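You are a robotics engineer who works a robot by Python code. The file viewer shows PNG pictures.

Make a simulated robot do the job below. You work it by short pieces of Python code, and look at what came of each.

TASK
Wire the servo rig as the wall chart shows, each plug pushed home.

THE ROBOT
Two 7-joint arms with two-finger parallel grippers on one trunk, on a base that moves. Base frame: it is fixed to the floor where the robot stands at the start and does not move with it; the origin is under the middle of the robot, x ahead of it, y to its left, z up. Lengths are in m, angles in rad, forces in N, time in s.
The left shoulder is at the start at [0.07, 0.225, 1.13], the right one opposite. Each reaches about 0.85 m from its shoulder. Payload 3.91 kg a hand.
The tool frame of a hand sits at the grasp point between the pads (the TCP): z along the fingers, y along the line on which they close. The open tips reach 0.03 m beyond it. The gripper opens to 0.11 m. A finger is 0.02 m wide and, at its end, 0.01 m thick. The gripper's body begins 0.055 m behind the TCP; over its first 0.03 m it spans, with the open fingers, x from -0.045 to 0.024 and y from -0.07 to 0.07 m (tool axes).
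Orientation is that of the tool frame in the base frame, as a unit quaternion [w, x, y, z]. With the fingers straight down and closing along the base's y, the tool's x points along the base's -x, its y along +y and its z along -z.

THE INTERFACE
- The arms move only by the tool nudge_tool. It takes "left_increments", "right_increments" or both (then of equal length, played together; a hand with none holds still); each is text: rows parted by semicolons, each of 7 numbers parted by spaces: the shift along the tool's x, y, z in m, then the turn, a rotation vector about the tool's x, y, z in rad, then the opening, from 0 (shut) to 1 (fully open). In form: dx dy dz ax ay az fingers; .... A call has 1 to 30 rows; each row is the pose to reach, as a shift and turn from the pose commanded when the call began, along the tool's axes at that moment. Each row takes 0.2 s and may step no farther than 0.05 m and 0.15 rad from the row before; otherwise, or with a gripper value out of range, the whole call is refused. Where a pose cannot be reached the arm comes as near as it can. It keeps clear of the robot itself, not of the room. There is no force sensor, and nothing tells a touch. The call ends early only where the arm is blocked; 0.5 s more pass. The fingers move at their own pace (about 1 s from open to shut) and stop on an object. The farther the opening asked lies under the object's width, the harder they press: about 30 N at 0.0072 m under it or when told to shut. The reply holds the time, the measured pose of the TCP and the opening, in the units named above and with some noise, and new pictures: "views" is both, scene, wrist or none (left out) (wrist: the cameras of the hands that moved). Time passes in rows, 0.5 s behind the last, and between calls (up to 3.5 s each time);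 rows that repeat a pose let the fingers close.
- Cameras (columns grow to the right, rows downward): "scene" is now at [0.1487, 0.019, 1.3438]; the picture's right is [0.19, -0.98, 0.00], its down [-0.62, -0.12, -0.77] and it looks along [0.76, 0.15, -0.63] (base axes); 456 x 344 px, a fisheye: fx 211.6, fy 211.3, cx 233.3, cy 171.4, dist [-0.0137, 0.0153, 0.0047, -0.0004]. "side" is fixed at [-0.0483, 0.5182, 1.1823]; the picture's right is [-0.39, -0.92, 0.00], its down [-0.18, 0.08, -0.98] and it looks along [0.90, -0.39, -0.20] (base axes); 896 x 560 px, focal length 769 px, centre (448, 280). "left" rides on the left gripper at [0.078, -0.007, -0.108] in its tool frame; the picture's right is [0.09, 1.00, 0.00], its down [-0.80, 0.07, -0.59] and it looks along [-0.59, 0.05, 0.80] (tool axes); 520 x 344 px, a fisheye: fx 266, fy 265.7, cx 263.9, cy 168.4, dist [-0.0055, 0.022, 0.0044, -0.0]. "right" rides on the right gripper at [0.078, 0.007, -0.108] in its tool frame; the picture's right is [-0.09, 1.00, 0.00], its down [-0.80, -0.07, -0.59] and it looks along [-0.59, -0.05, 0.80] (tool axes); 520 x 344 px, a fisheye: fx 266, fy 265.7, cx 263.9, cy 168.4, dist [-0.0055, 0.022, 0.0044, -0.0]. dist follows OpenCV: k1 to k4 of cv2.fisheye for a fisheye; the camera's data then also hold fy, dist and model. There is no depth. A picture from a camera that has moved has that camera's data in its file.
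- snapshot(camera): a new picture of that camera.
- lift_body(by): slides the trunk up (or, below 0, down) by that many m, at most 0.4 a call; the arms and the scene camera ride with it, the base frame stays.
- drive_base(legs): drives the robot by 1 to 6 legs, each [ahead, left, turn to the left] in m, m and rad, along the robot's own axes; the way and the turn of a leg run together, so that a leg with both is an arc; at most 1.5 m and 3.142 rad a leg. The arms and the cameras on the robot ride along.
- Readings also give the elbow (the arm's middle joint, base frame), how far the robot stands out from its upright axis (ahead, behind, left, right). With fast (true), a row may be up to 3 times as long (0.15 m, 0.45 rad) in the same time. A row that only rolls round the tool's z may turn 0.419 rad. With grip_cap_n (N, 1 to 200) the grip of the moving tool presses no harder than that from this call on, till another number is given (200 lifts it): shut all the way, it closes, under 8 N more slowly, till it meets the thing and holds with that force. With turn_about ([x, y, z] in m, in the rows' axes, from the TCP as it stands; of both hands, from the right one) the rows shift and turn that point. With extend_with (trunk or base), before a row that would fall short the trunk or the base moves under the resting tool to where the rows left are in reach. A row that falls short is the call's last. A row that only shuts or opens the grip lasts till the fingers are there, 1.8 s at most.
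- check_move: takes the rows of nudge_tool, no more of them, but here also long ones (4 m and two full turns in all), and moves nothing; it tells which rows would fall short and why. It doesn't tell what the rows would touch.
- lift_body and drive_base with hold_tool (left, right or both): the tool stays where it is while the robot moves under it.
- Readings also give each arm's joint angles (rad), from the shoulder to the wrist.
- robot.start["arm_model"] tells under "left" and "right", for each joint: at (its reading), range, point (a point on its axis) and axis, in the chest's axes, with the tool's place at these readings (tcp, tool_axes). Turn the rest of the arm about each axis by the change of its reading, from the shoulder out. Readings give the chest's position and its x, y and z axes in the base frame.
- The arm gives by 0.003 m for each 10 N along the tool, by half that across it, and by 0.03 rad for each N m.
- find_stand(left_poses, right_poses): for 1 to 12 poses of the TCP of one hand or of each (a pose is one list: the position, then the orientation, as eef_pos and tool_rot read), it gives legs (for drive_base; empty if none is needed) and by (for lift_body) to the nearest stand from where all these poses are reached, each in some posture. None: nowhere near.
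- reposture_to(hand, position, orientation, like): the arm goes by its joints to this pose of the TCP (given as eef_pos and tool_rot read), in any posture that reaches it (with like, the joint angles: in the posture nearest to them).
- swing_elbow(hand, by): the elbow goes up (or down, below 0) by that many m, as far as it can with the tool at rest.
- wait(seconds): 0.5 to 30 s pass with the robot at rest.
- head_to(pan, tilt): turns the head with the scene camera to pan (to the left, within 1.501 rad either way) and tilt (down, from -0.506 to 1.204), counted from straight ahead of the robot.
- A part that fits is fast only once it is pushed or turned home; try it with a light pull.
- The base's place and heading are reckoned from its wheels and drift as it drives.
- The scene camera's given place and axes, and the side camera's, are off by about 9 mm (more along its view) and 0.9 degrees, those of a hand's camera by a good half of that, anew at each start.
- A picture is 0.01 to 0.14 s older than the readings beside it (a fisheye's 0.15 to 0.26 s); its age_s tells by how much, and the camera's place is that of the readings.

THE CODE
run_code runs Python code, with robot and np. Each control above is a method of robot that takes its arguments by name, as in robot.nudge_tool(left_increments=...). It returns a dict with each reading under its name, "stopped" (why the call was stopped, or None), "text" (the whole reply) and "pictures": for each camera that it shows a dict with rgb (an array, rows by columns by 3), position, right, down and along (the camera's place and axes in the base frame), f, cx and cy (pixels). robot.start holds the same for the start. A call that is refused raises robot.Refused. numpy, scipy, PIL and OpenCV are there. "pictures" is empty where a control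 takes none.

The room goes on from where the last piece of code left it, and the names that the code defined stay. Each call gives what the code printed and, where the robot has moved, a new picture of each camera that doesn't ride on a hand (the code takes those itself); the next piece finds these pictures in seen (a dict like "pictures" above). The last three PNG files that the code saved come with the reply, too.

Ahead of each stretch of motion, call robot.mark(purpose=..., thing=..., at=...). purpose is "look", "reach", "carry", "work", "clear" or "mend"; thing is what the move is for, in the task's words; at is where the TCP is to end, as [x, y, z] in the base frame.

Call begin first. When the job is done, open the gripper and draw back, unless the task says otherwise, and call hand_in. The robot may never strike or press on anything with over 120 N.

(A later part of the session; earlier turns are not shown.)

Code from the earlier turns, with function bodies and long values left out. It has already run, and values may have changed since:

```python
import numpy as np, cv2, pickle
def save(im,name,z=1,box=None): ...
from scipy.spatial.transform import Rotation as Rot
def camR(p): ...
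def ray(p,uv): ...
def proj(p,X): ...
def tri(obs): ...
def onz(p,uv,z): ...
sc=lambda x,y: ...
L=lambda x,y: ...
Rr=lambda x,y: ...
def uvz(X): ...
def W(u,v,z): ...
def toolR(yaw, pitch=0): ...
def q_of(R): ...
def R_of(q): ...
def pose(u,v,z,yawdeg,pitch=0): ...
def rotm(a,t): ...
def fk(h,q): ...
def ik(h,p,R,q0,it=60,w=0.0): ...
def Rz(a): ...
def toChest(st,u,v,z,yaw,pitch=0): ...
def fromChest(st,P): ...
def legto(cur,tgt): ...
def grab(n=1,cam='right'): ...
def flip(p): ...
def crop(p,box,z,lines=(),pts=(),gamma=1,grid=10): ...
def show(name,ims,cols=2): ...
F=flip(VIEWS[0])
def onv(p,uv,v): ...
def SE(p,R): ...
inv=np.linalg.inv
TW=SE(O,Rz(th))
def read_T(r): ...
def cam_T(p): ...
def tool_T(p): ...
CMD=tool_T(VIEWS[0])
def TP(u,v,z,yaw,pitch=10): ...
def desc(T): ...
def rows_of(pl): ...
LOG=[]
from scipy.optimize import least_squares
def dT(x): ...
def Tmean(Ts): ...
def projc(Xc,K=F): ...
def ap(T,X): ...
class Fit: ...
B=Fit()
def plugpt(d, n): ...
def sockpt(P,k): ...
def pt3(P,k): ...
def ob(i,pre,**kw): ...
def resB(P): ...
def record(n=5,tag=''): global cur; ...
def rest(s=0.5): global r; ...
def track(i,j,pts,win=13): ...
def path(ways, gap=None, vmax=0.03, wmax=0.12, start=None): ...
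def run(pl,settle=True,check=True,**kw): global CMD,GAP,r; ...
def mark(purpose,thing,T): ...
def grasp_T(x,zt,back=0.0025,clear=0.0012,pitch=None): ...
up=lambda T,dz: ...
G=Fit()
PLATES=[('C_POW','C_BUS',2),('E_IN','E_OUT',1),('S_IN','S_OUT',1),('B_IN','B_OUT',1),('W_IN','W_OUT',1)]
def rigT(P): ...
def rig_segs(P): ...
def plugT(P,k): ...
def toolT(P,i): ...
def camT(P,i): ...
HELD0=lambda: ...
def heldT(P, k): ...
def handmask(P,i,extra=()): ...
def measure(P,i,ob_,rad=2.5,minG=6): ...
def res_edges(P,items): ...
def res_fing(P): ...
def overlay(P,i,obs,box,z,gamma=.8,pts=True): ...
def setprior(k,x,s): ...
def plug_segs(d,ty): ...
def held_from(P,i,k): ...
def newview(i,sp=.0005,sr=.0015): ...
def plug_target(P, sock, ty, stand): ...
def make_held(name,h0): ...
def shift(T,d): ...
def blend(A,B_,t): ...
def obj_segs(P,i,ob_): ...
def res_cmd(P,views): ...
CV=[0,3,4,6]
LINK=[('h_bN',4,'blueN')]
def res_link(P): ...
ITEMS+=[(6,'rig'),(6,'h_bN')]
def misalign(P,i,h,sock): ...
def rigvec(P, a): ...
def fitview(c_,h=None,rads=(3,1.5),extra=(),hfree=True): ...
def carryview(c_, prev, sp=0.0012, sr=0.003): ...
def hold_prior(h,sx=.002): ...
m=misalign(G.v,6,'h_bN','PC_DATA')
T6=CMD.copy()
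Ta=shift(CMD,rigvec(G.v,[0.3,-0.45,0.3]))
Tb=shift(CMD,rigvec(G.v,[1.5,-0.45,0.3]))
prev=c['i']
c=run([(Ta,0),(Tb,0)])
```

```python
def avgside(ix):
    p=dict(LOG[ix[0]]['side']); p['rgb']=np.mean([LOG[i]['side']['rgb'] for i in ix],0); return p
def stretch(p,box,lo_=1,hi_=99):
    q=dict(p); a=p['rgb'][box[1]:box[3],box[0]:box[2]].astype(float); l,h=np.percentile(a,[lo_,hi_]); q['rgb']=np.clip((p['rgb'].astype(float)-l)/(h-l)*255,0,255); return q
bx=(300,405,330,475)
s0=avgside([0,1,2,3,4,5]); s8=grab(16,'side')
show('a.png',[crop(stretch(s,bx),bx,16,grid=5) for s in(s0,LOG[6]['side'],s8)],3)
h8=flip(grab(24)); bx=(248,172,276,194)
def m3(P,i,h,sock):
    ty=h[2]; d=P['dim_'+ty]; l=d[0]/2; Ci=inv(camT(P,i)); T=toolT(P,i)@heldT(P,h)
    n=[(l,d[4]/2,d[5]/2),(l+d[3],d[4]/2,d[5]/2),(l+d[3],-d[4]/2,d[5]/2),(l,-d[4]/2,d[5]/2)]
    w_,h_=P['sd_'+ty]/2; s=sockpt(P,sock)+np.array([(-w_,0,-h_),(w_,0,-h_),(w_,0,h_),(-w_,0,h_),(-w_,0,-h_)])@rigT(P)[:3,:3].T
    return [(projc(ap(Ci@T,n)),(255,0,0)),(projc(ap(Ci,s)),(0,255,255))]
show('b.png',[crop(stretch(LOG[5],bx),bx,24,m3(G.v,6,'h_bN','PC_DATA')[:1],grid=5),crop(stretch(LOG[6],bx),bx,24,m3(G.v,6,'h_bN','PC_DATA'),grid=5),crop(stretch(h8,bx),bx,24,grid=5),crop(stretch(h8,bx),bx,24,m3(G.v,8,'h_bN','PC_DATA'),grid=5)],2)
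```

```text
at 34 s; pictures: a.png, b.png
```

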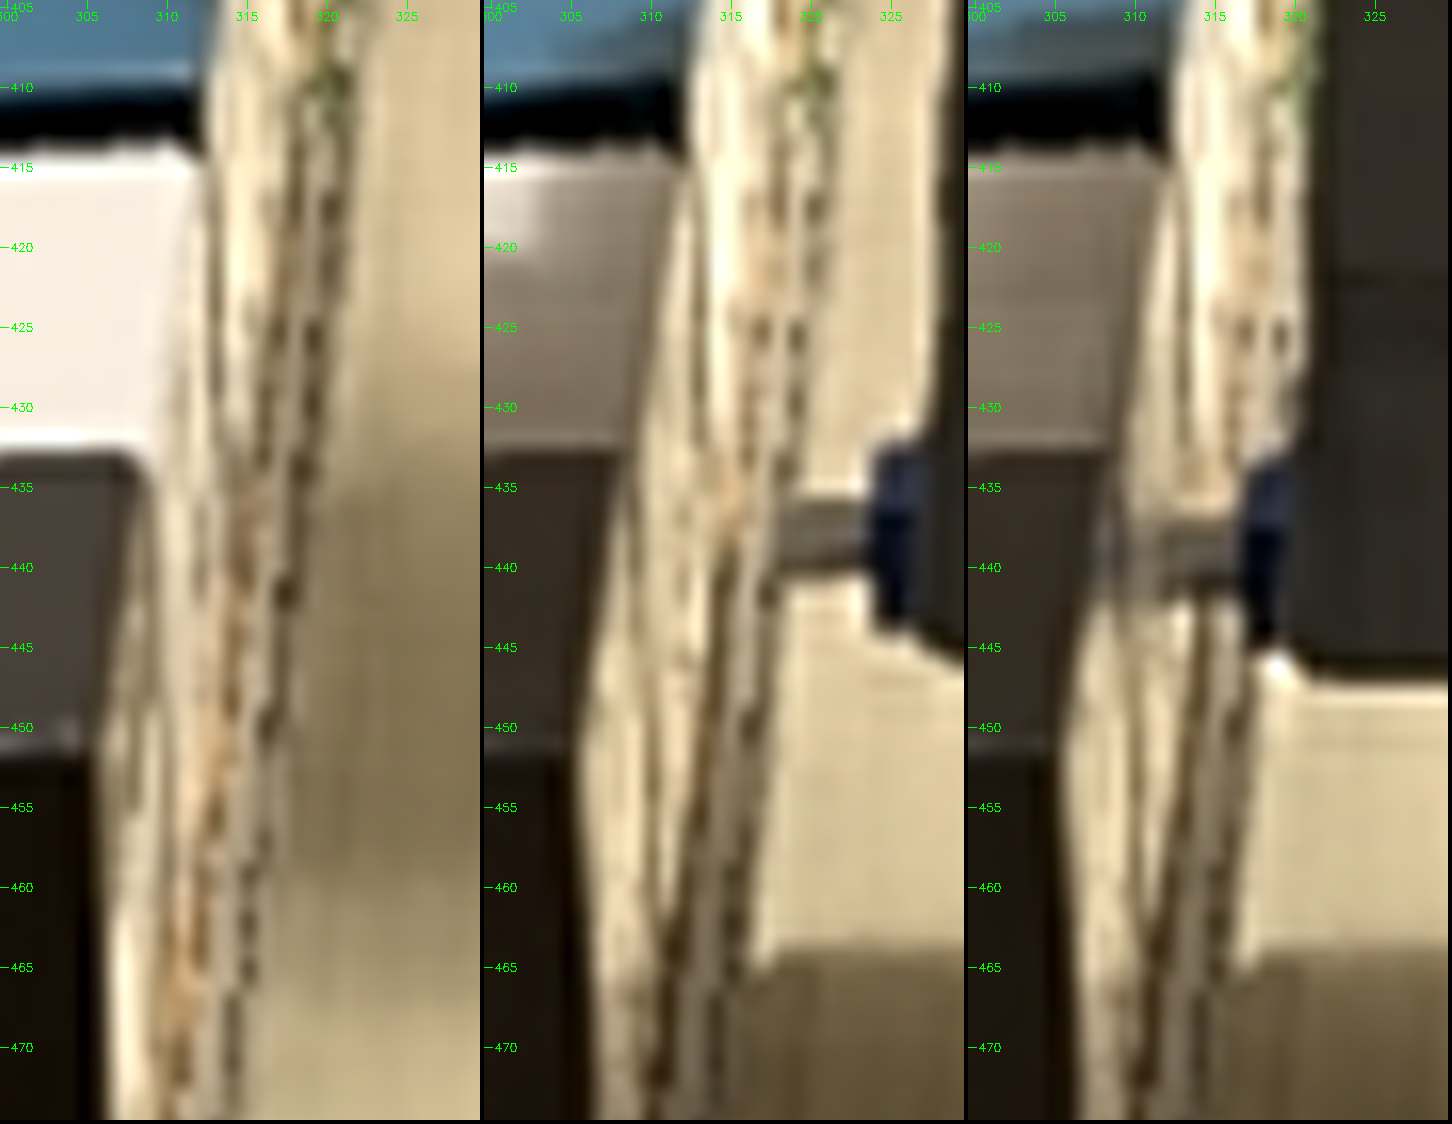

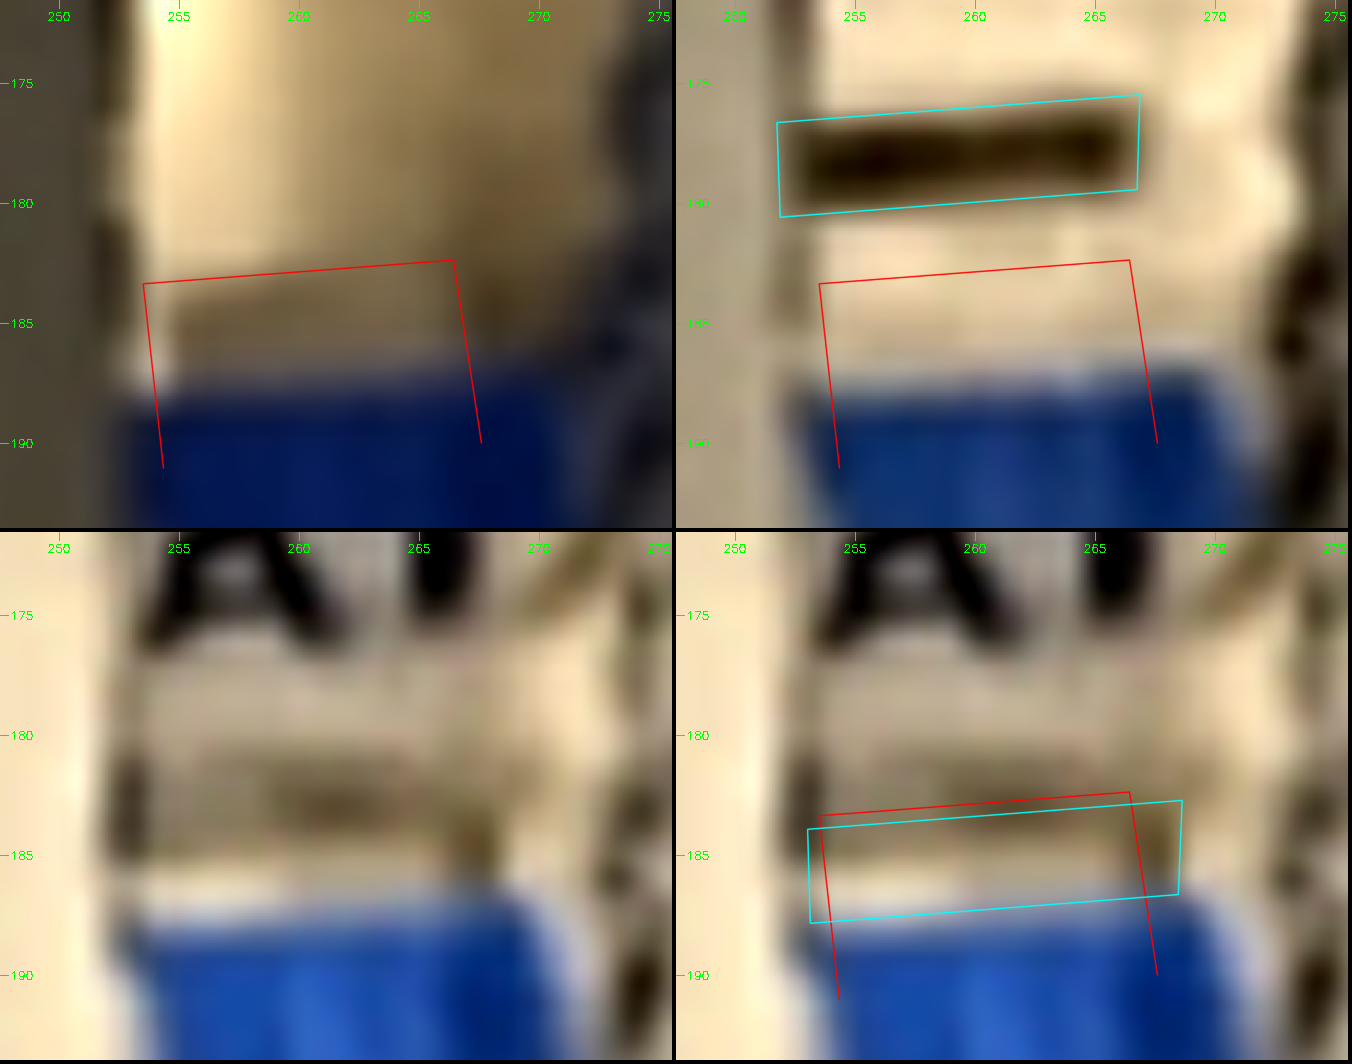

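```python
T7=LOG[7]['cmd']
Ta=shift(T7,rigvec(G.v,[-2.6,-0.4,0.0])); Tb=shift(T7,rigvec(G.v,[-2.6,-0.4,-0.9])); Tc=shift(T7,rigvec(G.v,[0.5,-0.4,-0.9]))
mark('mend','blue DATA plug into the computer',Tc)
prev=c['i']; c=run([(Ta,0),(Tb,0),(blend(Tb,Tc,.5),0),(Tc,0)])
c['occ']=['h_bN']; carryview(c,prev); hold_prior('h_bN'); print(fitview(c,'h_bN'),G.v['h_bN']*1000,misalign(G.v,c['i'],'h_bN','PC_DATA'))
show('b.png',[crop(c,(225,155,305,240),10,gamma=.6),crop(c['side'],(285,410,365,495),10,gamma=.7)])
```

```text
#9 t=35.6 cmd [ 83.64 304.52 890.68  88.86   5.98   0.  ] 
   cam [ 82.25 302.87 892.51  88.75   5.83  -0.21] 
   rd  [ 81.63 302.58 892.6   88.71   5.69  -0.2 ] gap 0.0119 elbow [ 0.21 -0.05  1.08] q [ 0.48 -0.09 -0.26  1.16  0.51 -1.55 -0.03] chest z 1.3301
(np.float64(0.733412153935657), 223) [-2.3975 -0.0001 28.2935  0.7978 -2.4016 -1.0338] [ 1.1   0.39 -0.36 -0.17  0.09 -0.25]
at 36 s; pictures: scene, side, b.png
```

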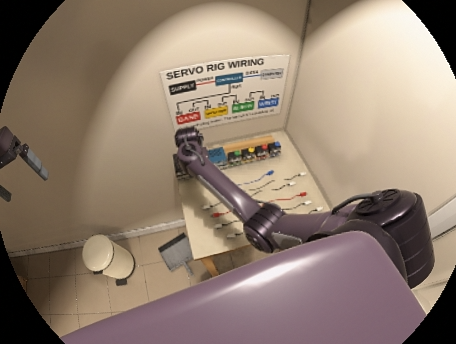

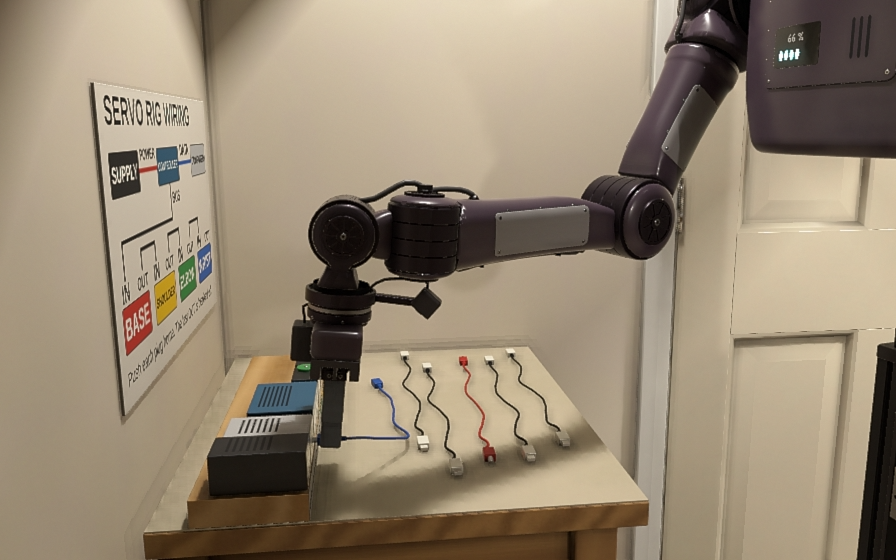

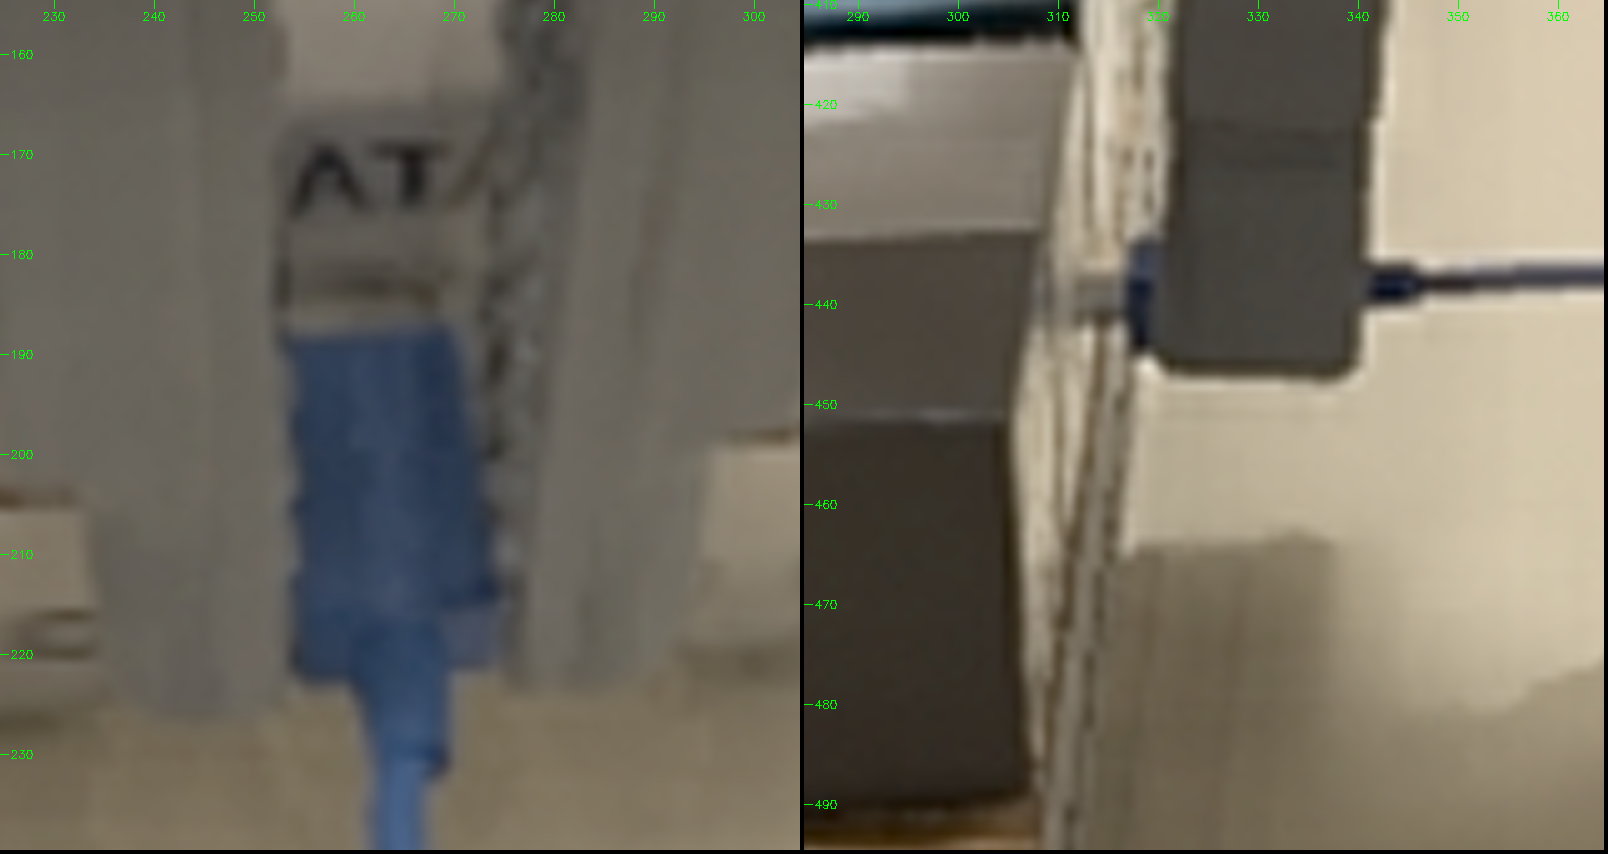

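```python
Tc=shift(T7,rigvec(G.v,[3.0,0.3,-0.35]))
mark('work','blue DATA plug into the computer',Tc)
prev=c['i']; c=run([(blend(CMD,Tc,.5),0),(Tc,0)])
c['occ']=['h_bN']; carryview(c,prev); hold_prior('h_bN'); print(fitview(c,'h_bN',rads=(4,3,1.5)),G.v['h_bN']*1000,misalign(G.v,c['i'],'h_bN','PC_DATA'))
show('b.png',[crop(c,(225,155,305,240),10,gamma=.6),crop(c['side'],(285,410,365,495),10,gamma=.7)])
```

```text
#10 t=36.8 cmd [ 82.98 307.04 891.23  88.86   5.98   0.  ] 
   cam [ 81.83 304.15 892.04  88.87   5.46  -0.21] 
   rd  [ 81.83 303.68 892.6   88.86   5.53  -0.23] gap 0.0119 elbow [ 0.21 -0.05  1.08] q [ 0.49 -0.1  -0.26  1.14  0.51 -1.55 -0.03] chest z 1.3294
(np.float64(0.7513531435032634), 220) [-3.991  -0.0001 28.2908  0.7943 -2.4181 -1.0296] [ 3.96  0.36 -0.09 -0.2   0.37 -0.24]
at 37 s; pictures: scene, side, b.png
```

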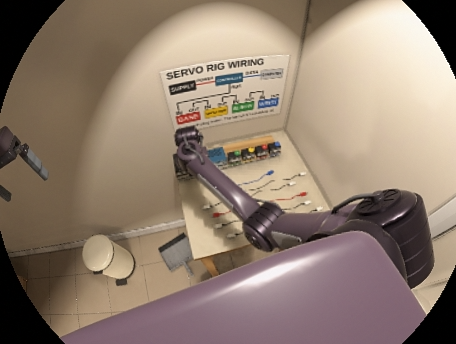

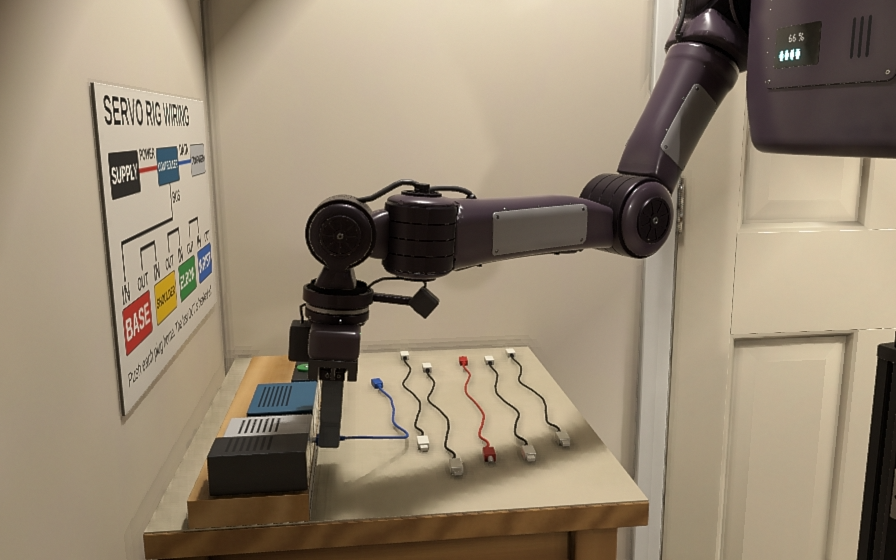

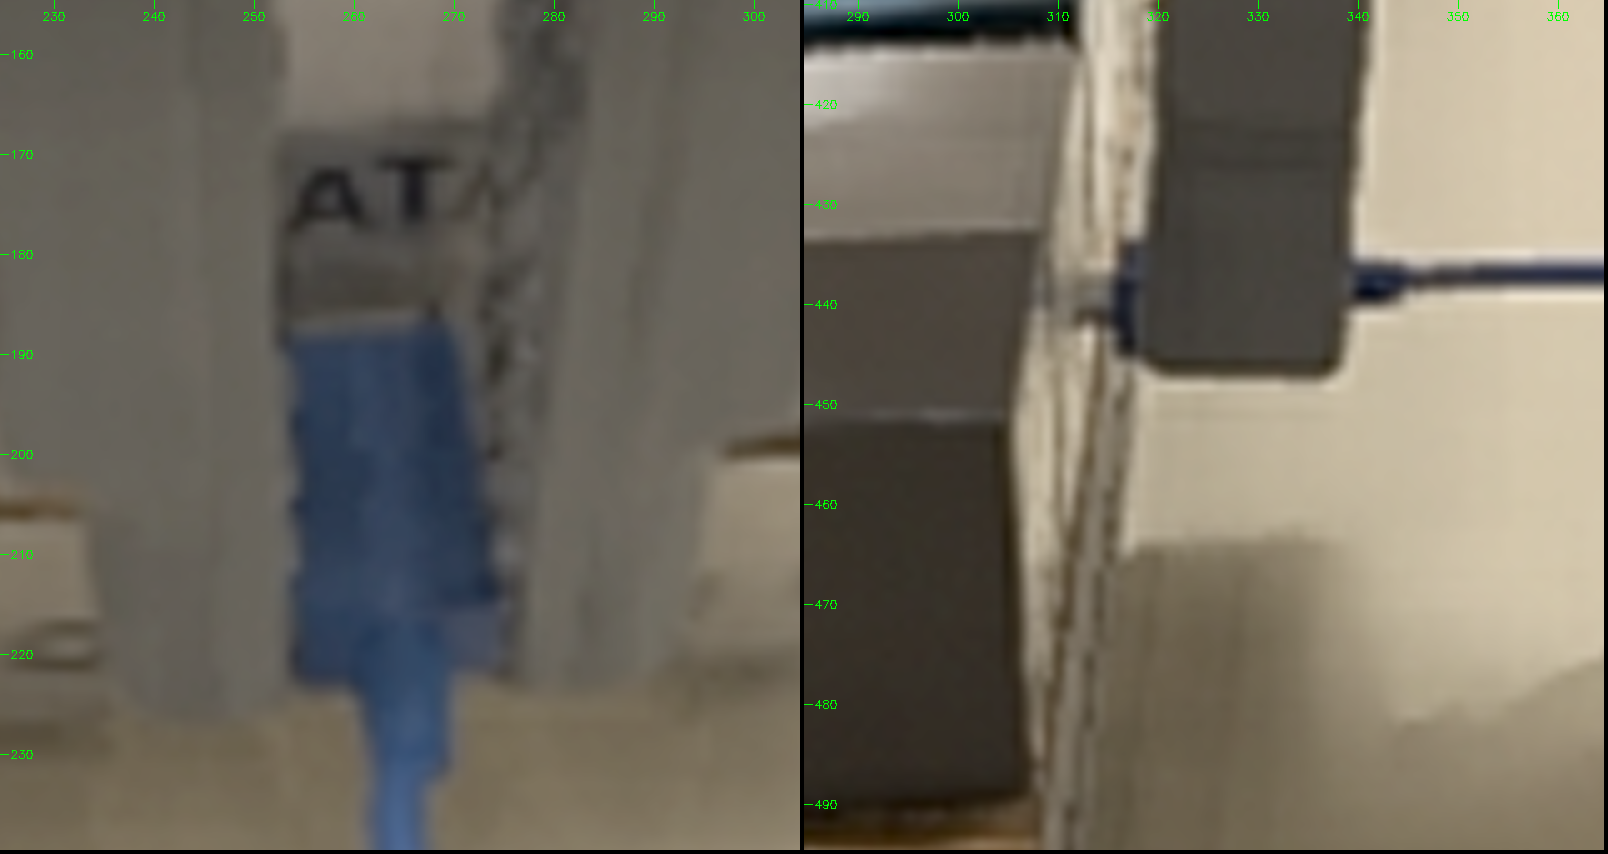

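```python
G.v['h_bN'][0]=-0.0024
def follow(c_,prev,h,sock,adv=None):
    # fit a picture taken during a push; adv: expected advance since prev in mm
    c_['occ']=[h]+c_.get('occ',[]); i=c_['i']; newview(i,.0008,.003); best=None
    T0=toolT(G.v,prev); da=(c_['Tm'][:3,3]-LOG[prev]['Tm'][:3,3])@rigvec(G.v,[1000,0,0])*1000 if adv is None else adv
    D=inv(c_['Tm'])@shift(T0,rigvec(G.v,[da,0,0])); G.v['v%d'%i]=np.r_[D[:3,3],Rot.from_matrix(D[:3,:3]).as_rotvec()]
    f_=fitview(c_,None,rads=(3,1.5)); m=misalign(G.v,i,h,sock)
    print('   fit',np.round(f_,2),'nose (in,left,up; roll,pitch,yaw)',m); return m
Tc=shift(T7,rigvec(G.v,[7.5,0.3,-0.3]))
prev=c['i']; c=run([(blend(CMD,Tc,.35),0),(blend(CMD,Tc,.7),0),(Tc,0)])
follow(c,prev,'h_bN','PC_DATA')
show('a.png',[overlay(G.v,c['i'],['rig','h_bN'],(140,150,440,240),5)],1)
show('b.png',[crop(c,(225,155,305,240),10,gamma=.6),crop(c['side'],(285,410,365,495),10,gamma=.7)])
```

```text
#11 t=38.2 cmd [ 83.07 311.54 891.28  88.86   5.98   0.  ] 
   cam [ 82.05 306.5  891.76  88.85   5.42  -0.07] 
   rd  [ 81.64 307.26 892.8   88.87   5.44  -0.17] gap 0.0119 elbow [ 0.2  -0.04  1.08] q [ 0.51 -0.1  -0.24  1.12  0.5  -1.55 -0.03] chest z 1.3294
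   fit [  0.76 209.  ] nose (in,left,up; roll,pitch,yaw) [ 6.27  0.05 -0.33 -0.08  0.4  -0.23]
at 38 s; pictures: scene, side, a.png, b.png
```

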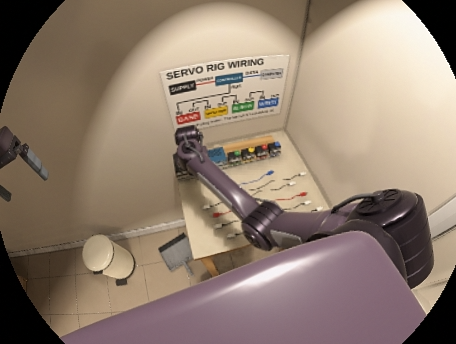

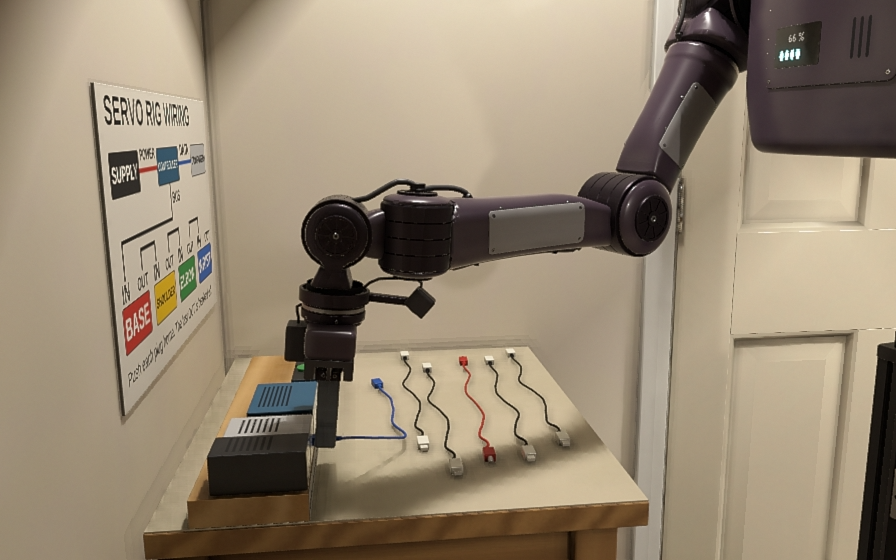

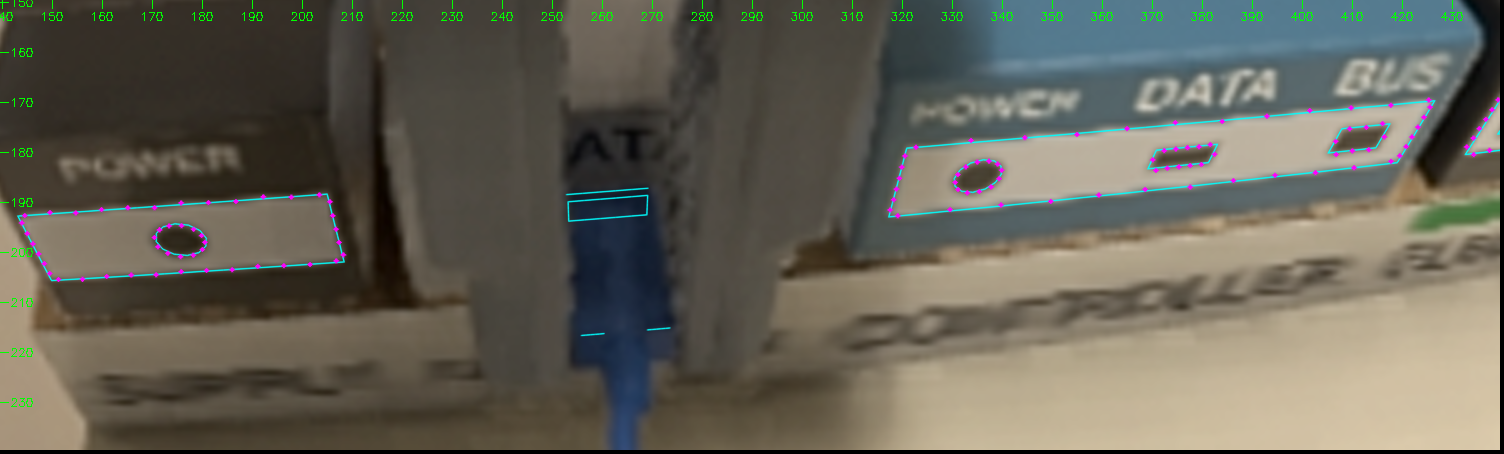

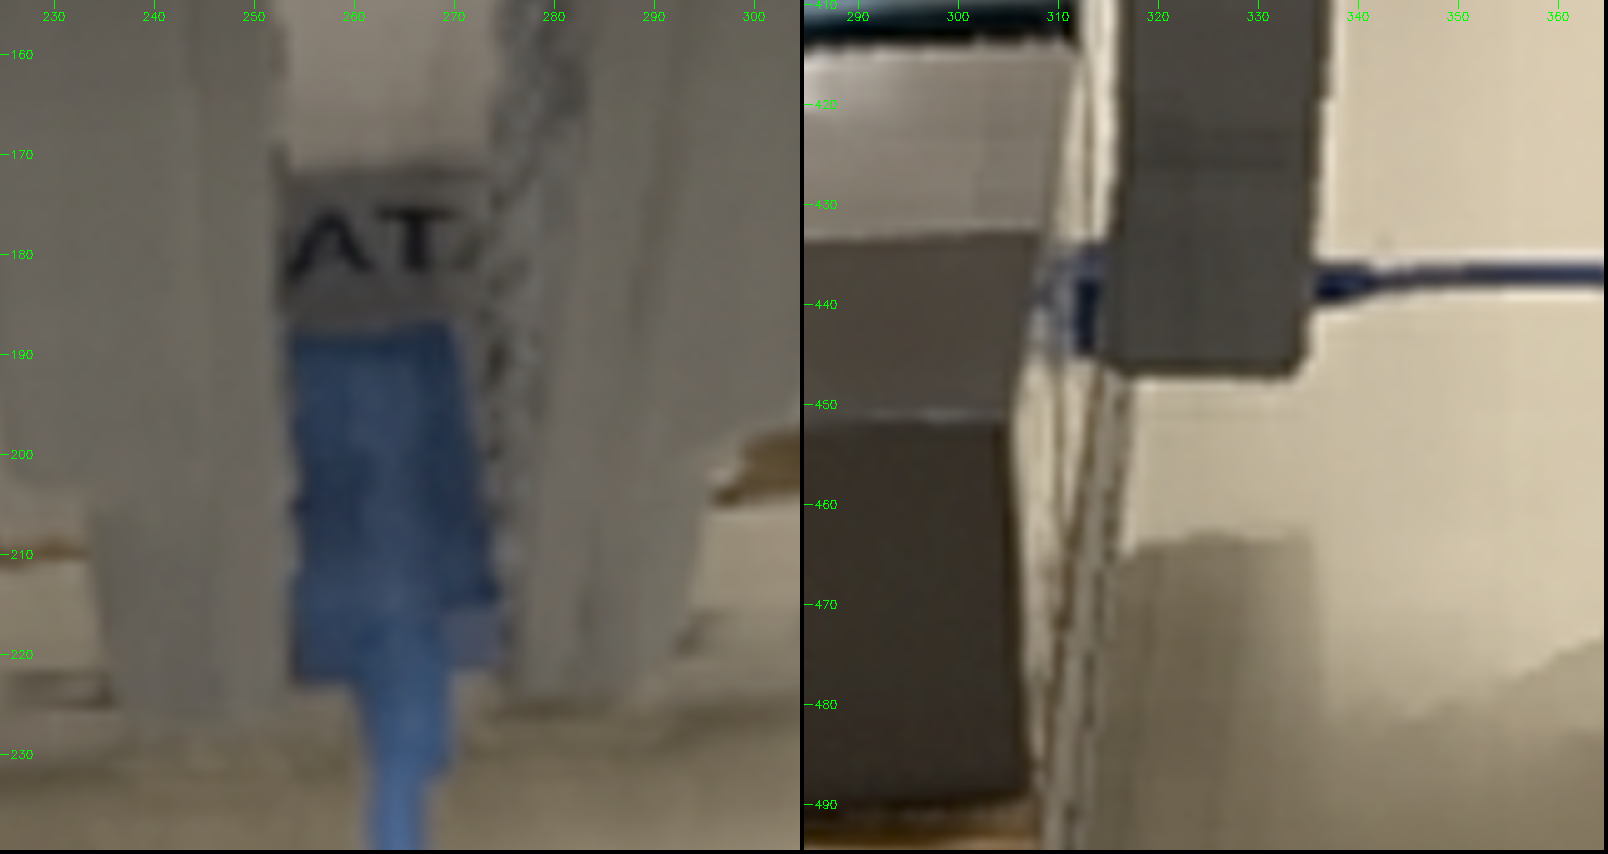

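```python
Tc=shift(T7,rigvec(G.v,[10.0,0.2,-0.3]))
prev=c['i']; c=run([(blend(CMD,Tc,.5),0),(Tc,0)])
follow(c,prev,'h_bN','PC_DATA',adv=0.5)
show('b.png',[crop(c,(225,155,305,240),10,gamma=.6),crop(c['side'],(285,410,365,495),10,gamma=.7)])
```

```text
#12 t=39.2 cmd [ 83.22 314.03 891.28  88.86   5.98   0.  ] 
   cam [ 82.89 306.84 891.32  88.85   5.27   0.01] 
   rd  [ 81.61 307.36 892.8   88.8    5.34  -0.09] gap 0.0119 elbow [ 0.2  -0.04  1.08] q [ 0.52 -0.1  -0.24  1.11  0.49 -1.54 -0.03] chest z 1.3294
   fit [  0.76 209.  ] nose (in,left,up; roll,pitch,yaw) [ 6.28  0.06 -0.37 -0.1   0.54 -0.2 ]
at 39 s; pictures: scene, side, b.png
```

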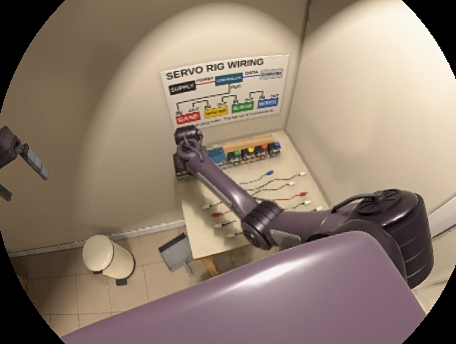

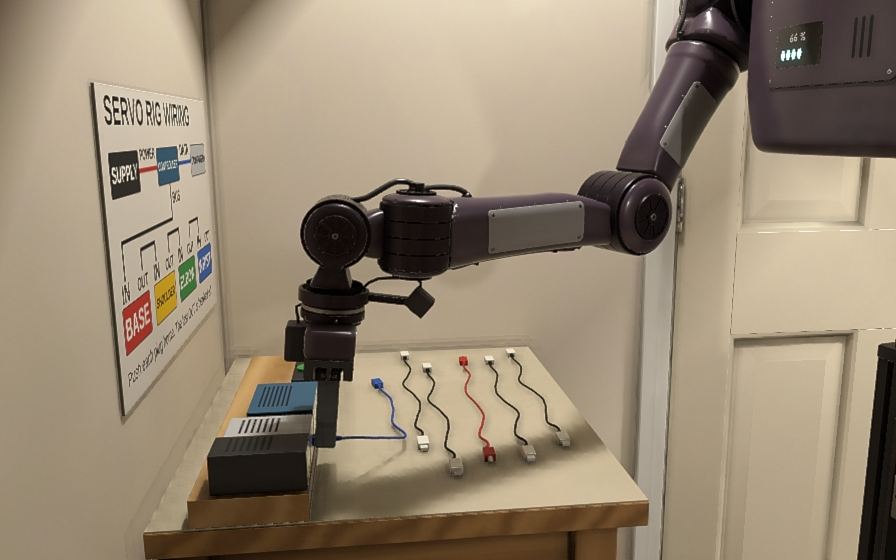

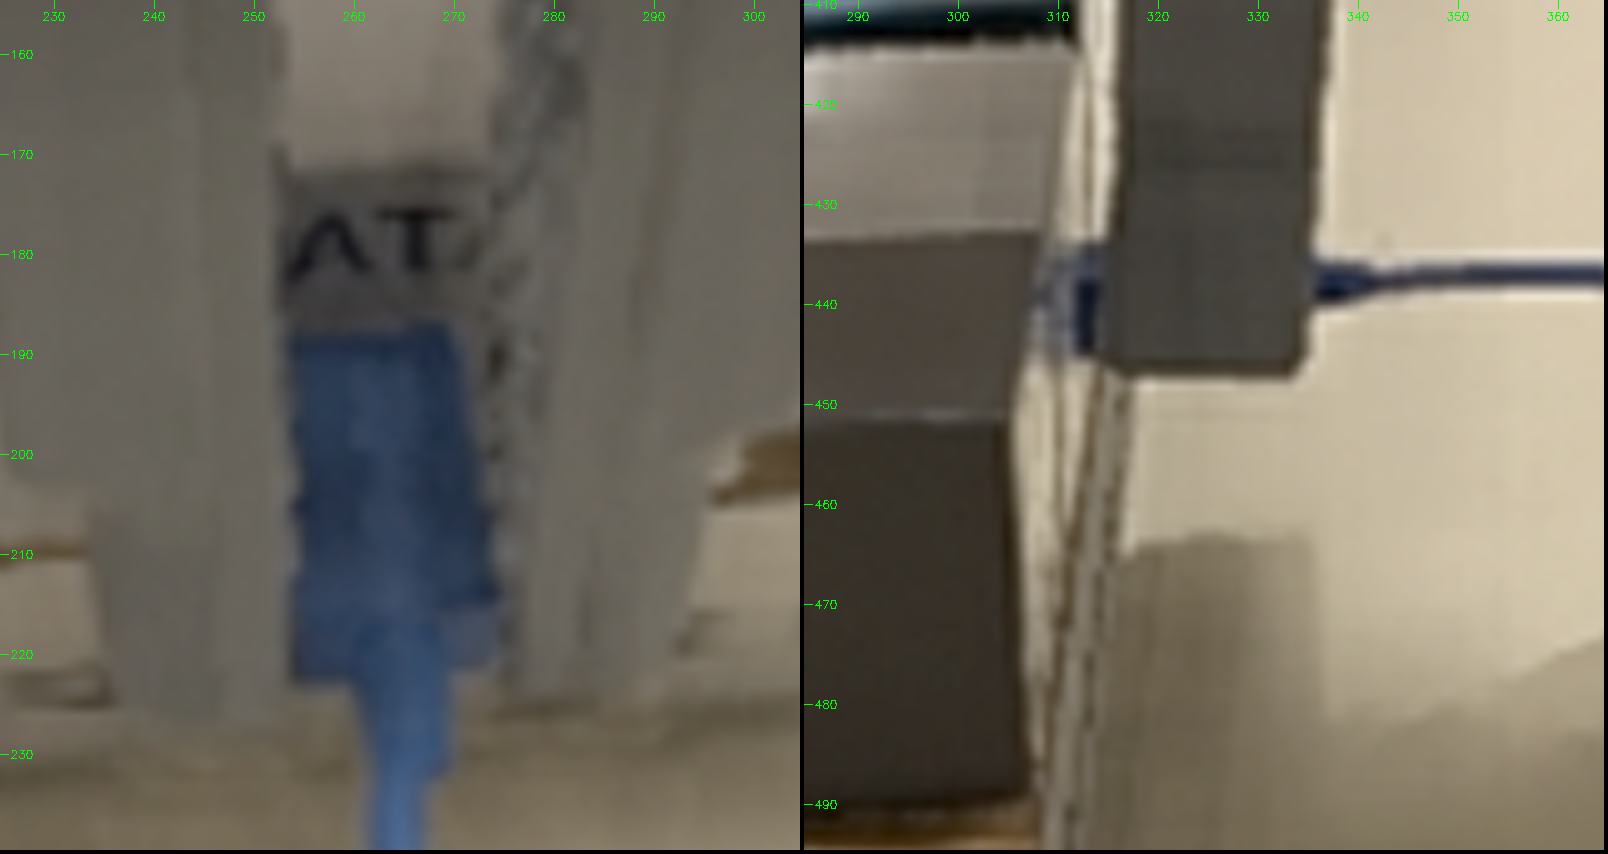

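```python
Tc=shift(T7,rigvec(G.v,[6.28-2.5-1.2,0.1,-0.3]))
prev=c['i']; c=run([(blend(CMD,Tc,.6),0),(Tc,0)])
follow(c,prev,'h_bN','PC_DATA',adv=0)
show('b.png',[crop(c,(225,155,305,240),10,gamma=.6),crop(c['side'],(285,410,365,495),10,gamma=.7)])
gs=grab(6,'scene'); show('a.png',[crop(gs,(165,130,335,250),8),crop(c['side'],(330,340,600,490),5)],1)
```

```text
#13 t=40.3 cmd [ 83.17 306.61 891.28  88.86   5.98   0.  ] 
   cam [ 83.49 307.92 892.95  88.72   6.19  -0.12] 
   rd  [ 81.62 306.95 892.5   88.72   6.15   0.03] gap 0.0119 elbow [ 0.2  -0.05  1.08] q [ 0.49 -0.1  -0.26  1.15  0.51 -1.54 -0.03] chest z 1.3291
   fit [  0.74 210.  ] nose (in,left,up; roll,pitch,yaw) [ 6.28  0.05 -0.28 -0.01 -0.3  -0.3 ]
at 40 s; pictures: scene, side, b.png, a.png
```

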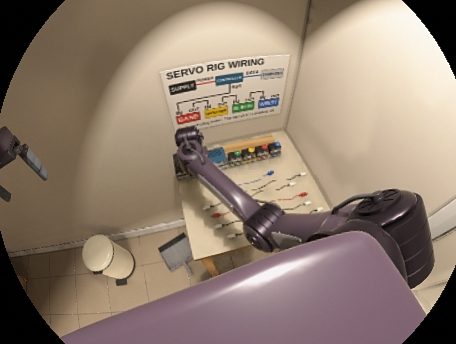

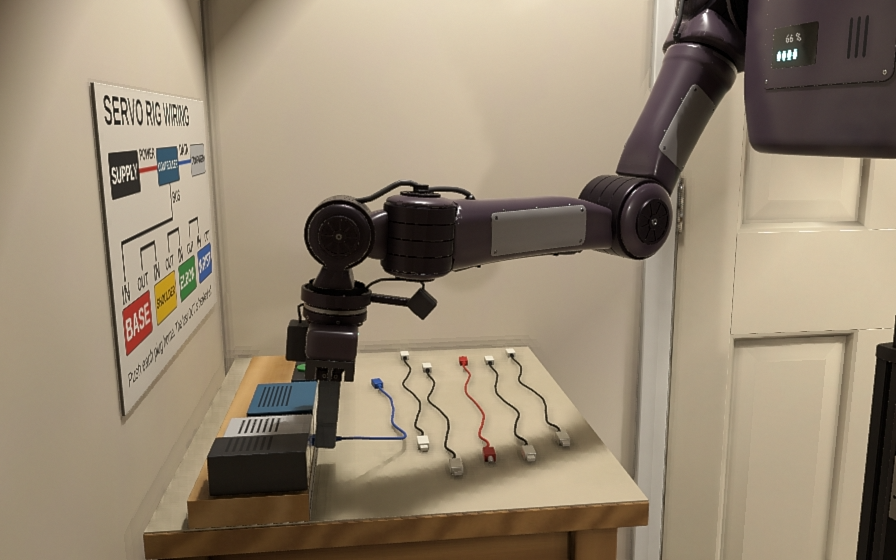

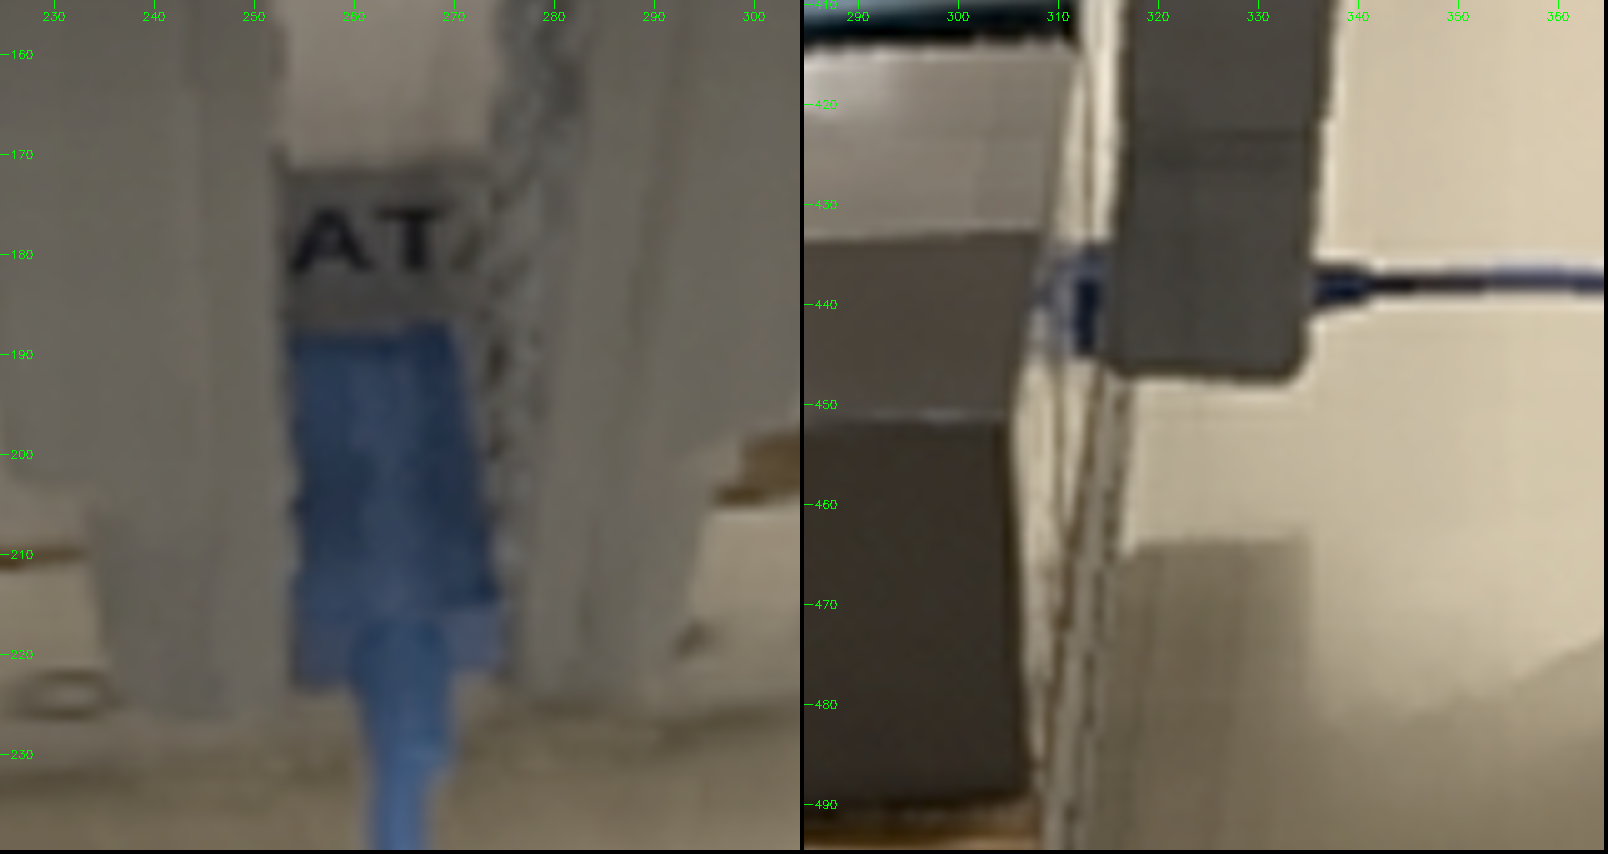

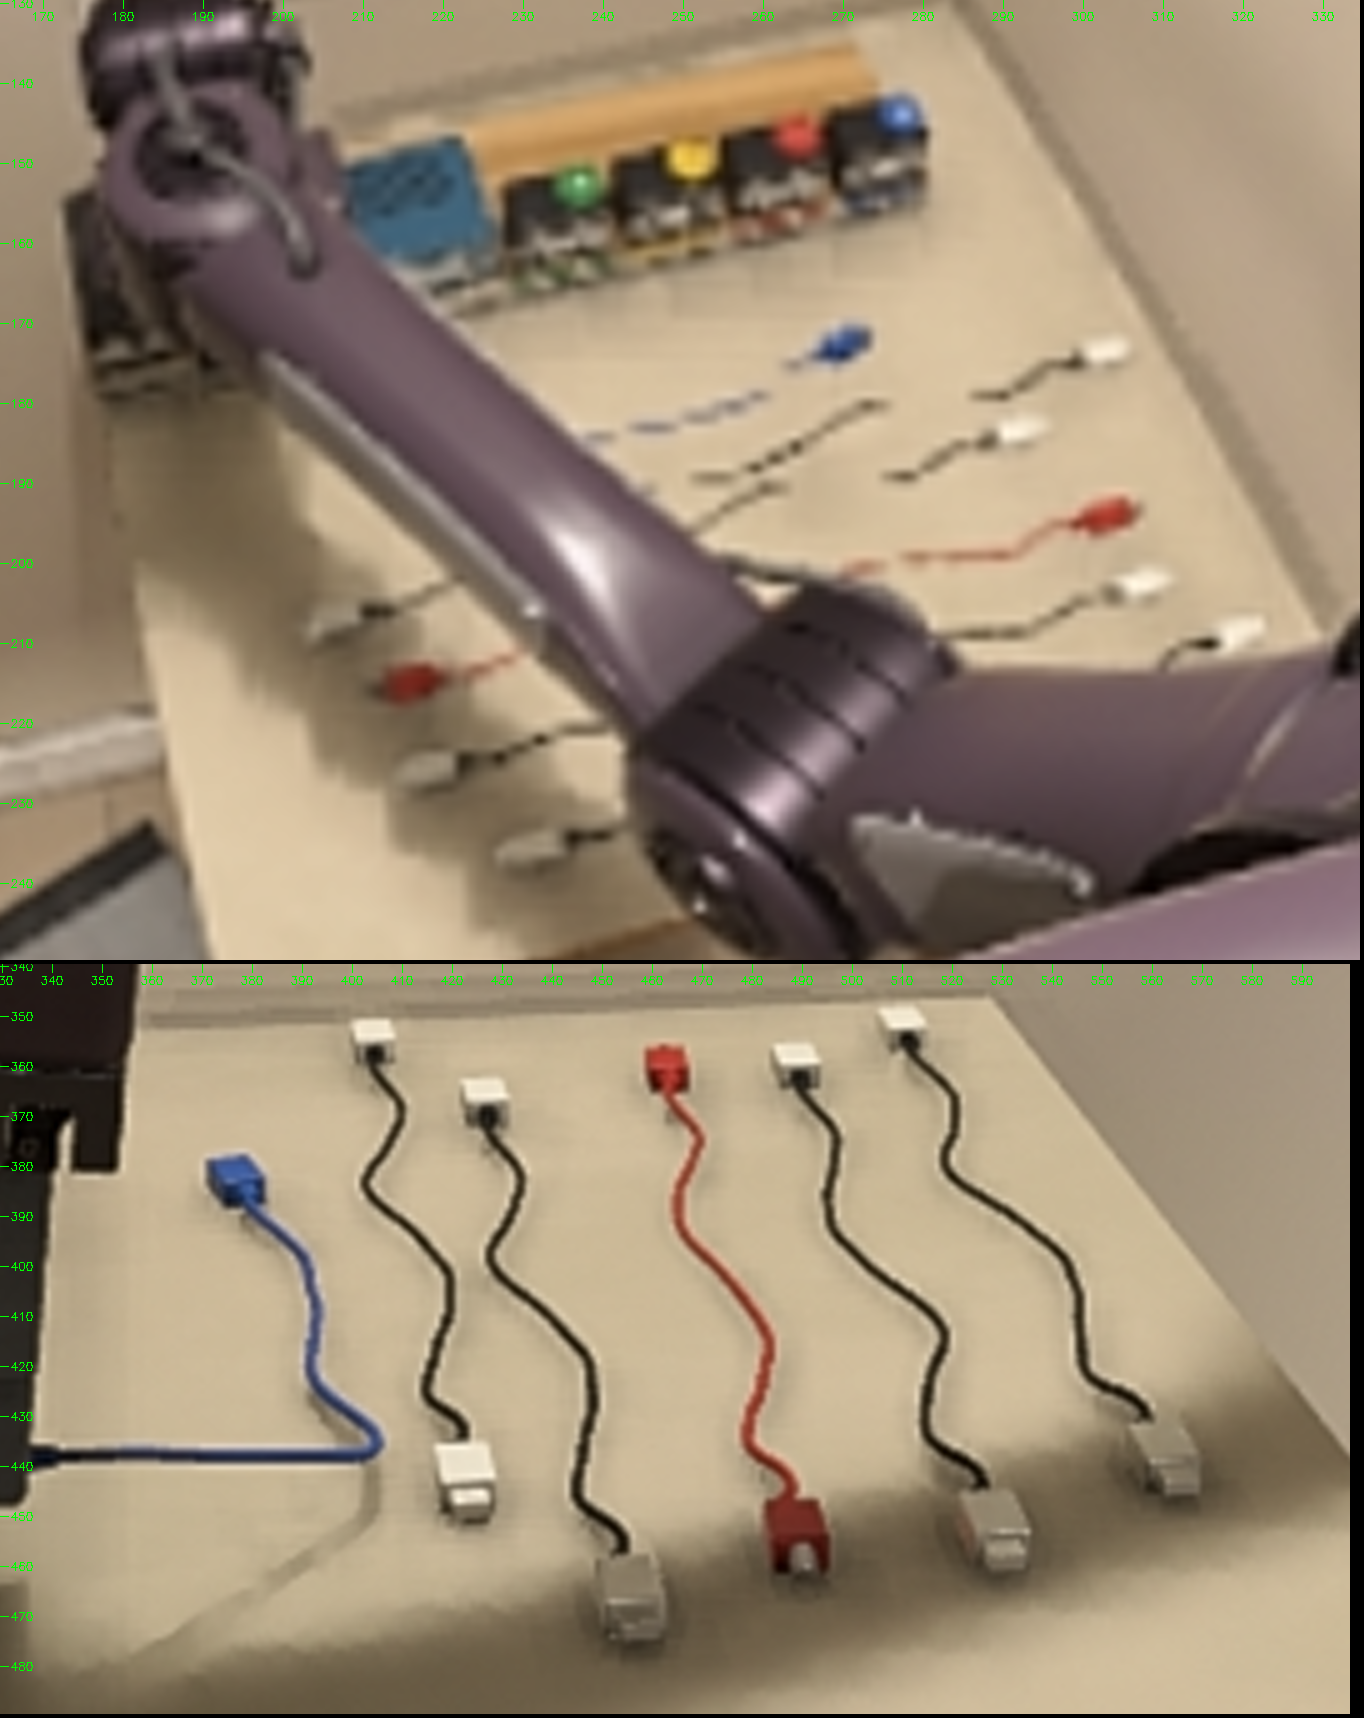

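```python
def cam_dict(P,i):
    T=camT(P,i); return dict(position=T[:3,3],right=T[:3,0],down=T[:3,1],along=T[:3,2],f=F['f'],fy=F['fy'],cx=F['cx'],cy=F['cy'],dist=F['dist'],model='fisheye')
ZTOP=lambda: G.v['zt'][0]+0.008
def init_plug(k,i,rear,front):
    cd=cam_dict(G.v,i); a=onz(cd,rear,ZTOP()); b=onz(cd,front,ZTOP()); m=(a+b)/2
    G.add(k,[m[0],m[1],np.arctan2(*(b-a)[[1,0]])],[.003,.003,.15])
for k,a,b in [('w1F',(428,218),(439.5,215.5)),('w2F',(398.5,240),(413,237.5)),('redF',(436.2,272),(450,269)),('w3F',(450.7,301),(465,297)),('w4F',(491,323),(503.5,318.5)),('blueF',(401.8,190.5),(412.4,189.2))]:
    init_plug(k,0,a,b)
    for rad in(2,1.5): measure(G.v,0,k,rad); G.solve(lambda P:res_edges(P,[(0,k)]),keys=[k])
    print(k,G.v[k])
init_plug('w4N',3,(16,234.5),(26,215.7))
for rad in(2,1.5): measure(G.v,3,'w4N',rad); G.solve(lambda P:res_edges(P,[(3,'w4N')]),keys=['w4N'])
print(G.v['w4N'])
def calib(p,obs):
    T0=inv(TW)@cam_T(p)
    def mk(x): T=T0@dT(x); q=dict(p); q.update(position=T[:3,3],right=T[:3,0],down=T[:3,1],along=T[:3,2]); return q
    o=least_squares(lambda x:np.r_[np.ravel([(proj(mk(x),X)-uv)/.5 for X,uv in obs]),x/np.array([.01]*3+[.02]*3)],np.zeros(6),x_scale=.01)
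    print('calib',o.x,o.fun[:-6].round(1)*.5); return mk(o.x)
pc=lambda k:plugT(G.v,k)[:3,3]
SIDE=calib(LOG[13]['side'],[(pc('w1N'),(422.7,441.8)),(pc('w2N'),(455.7,465)),(pc('redN'),(489,453.5)),(pc('w3N'),(528.3,451.3)),(pc('w4N'),(561.8,437)),(pc('w1F'),(404.3,355)),(pc('w2F'),(426.6,367.3)),(pc('redF'),(462.8,360.3)),(pc('w3F'),(488.8,359.7)),(pc('w4F'),(510,352.2)),(B.v['gscrew'],(306,366.6)),(pc('blueF'),(362.8,359.3))])
SCENE=calib(gs,[(pc('w2N'),(207.3,207.3)),(pc('redN'),(216.3,215)),(pc('w3N'),(218.8,225.7)),(pc('w4N'),(231.3,235.8)),(pc('w1F'),(302,173.7)),(pc('w2F'),(291.5,183.8)),(pc('redF'),(302.7,194)),(pc('w3F'),(307,202.7)),(pc('w4F'),(319,208.8)),(B.v['gscrew'],(237.2,152.7))])
zc=G.v['zt'][0]+.004
print(onz(SIDE,(376.6,382.8),zc),onz(SCENE,(270,172.6),zc))
print([onz(SIDE,a,zc) for a in[(378.5,386.5),(383,392),(390,398)]])
show('a.png',[overlay(G.v,0,['w1F','w2F','redF','w3F','w4F','blueF'],(380,175,520,340),7)])
```

```text
w1F [ 0.501   0.1959 -0.0018]
w2F [ 0.4342  0.1677 -0.0198]
redF [ 0.4588  0.1083 -0.0937]
w3F [ 0.4554  0.0686 -0.0518]
w4F [ 0.4892  0.0277 -0.0244]
blueF [ 0.4939  0.2612 -0.0218]
[0.1432 0.0408 3.1033]
calib [ 0.0108  0.0032 -0.0031  0.0022  0.0067  0.0178] [ 0.15  0.55  0.    0.4  -0.   -0.3  -0.1   0.15  0.1  -0.25  0.1   0.6  -0.05  0.    0.1   0.05 -0.3  -0.15 -0.35 -0.25 -0.05 -0.75  0.45 -0.1 ]
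calib [ 0.0078 -0.0015 -0.0056  0.0013 -0.0057 -0.0012] [-0.5  -0.15 -0.05  0.    0.    0.25  0.8  -0.25  0.05  0.35 -0.1  -0.05  0.45  0.1  -0.1   0.   -0.3  -0.   -0.25 -0.3 ]
[0.3759 0.2455 0.8235] [0.3724 0.2458 0.8235]
[array([0.3594, 0.2436, 0.8235]), array([0.3354, 0.2385, 0.8235]), array([0.3098, 0.2305, 0.8235])]
at 40 s; pictures: a.png
```

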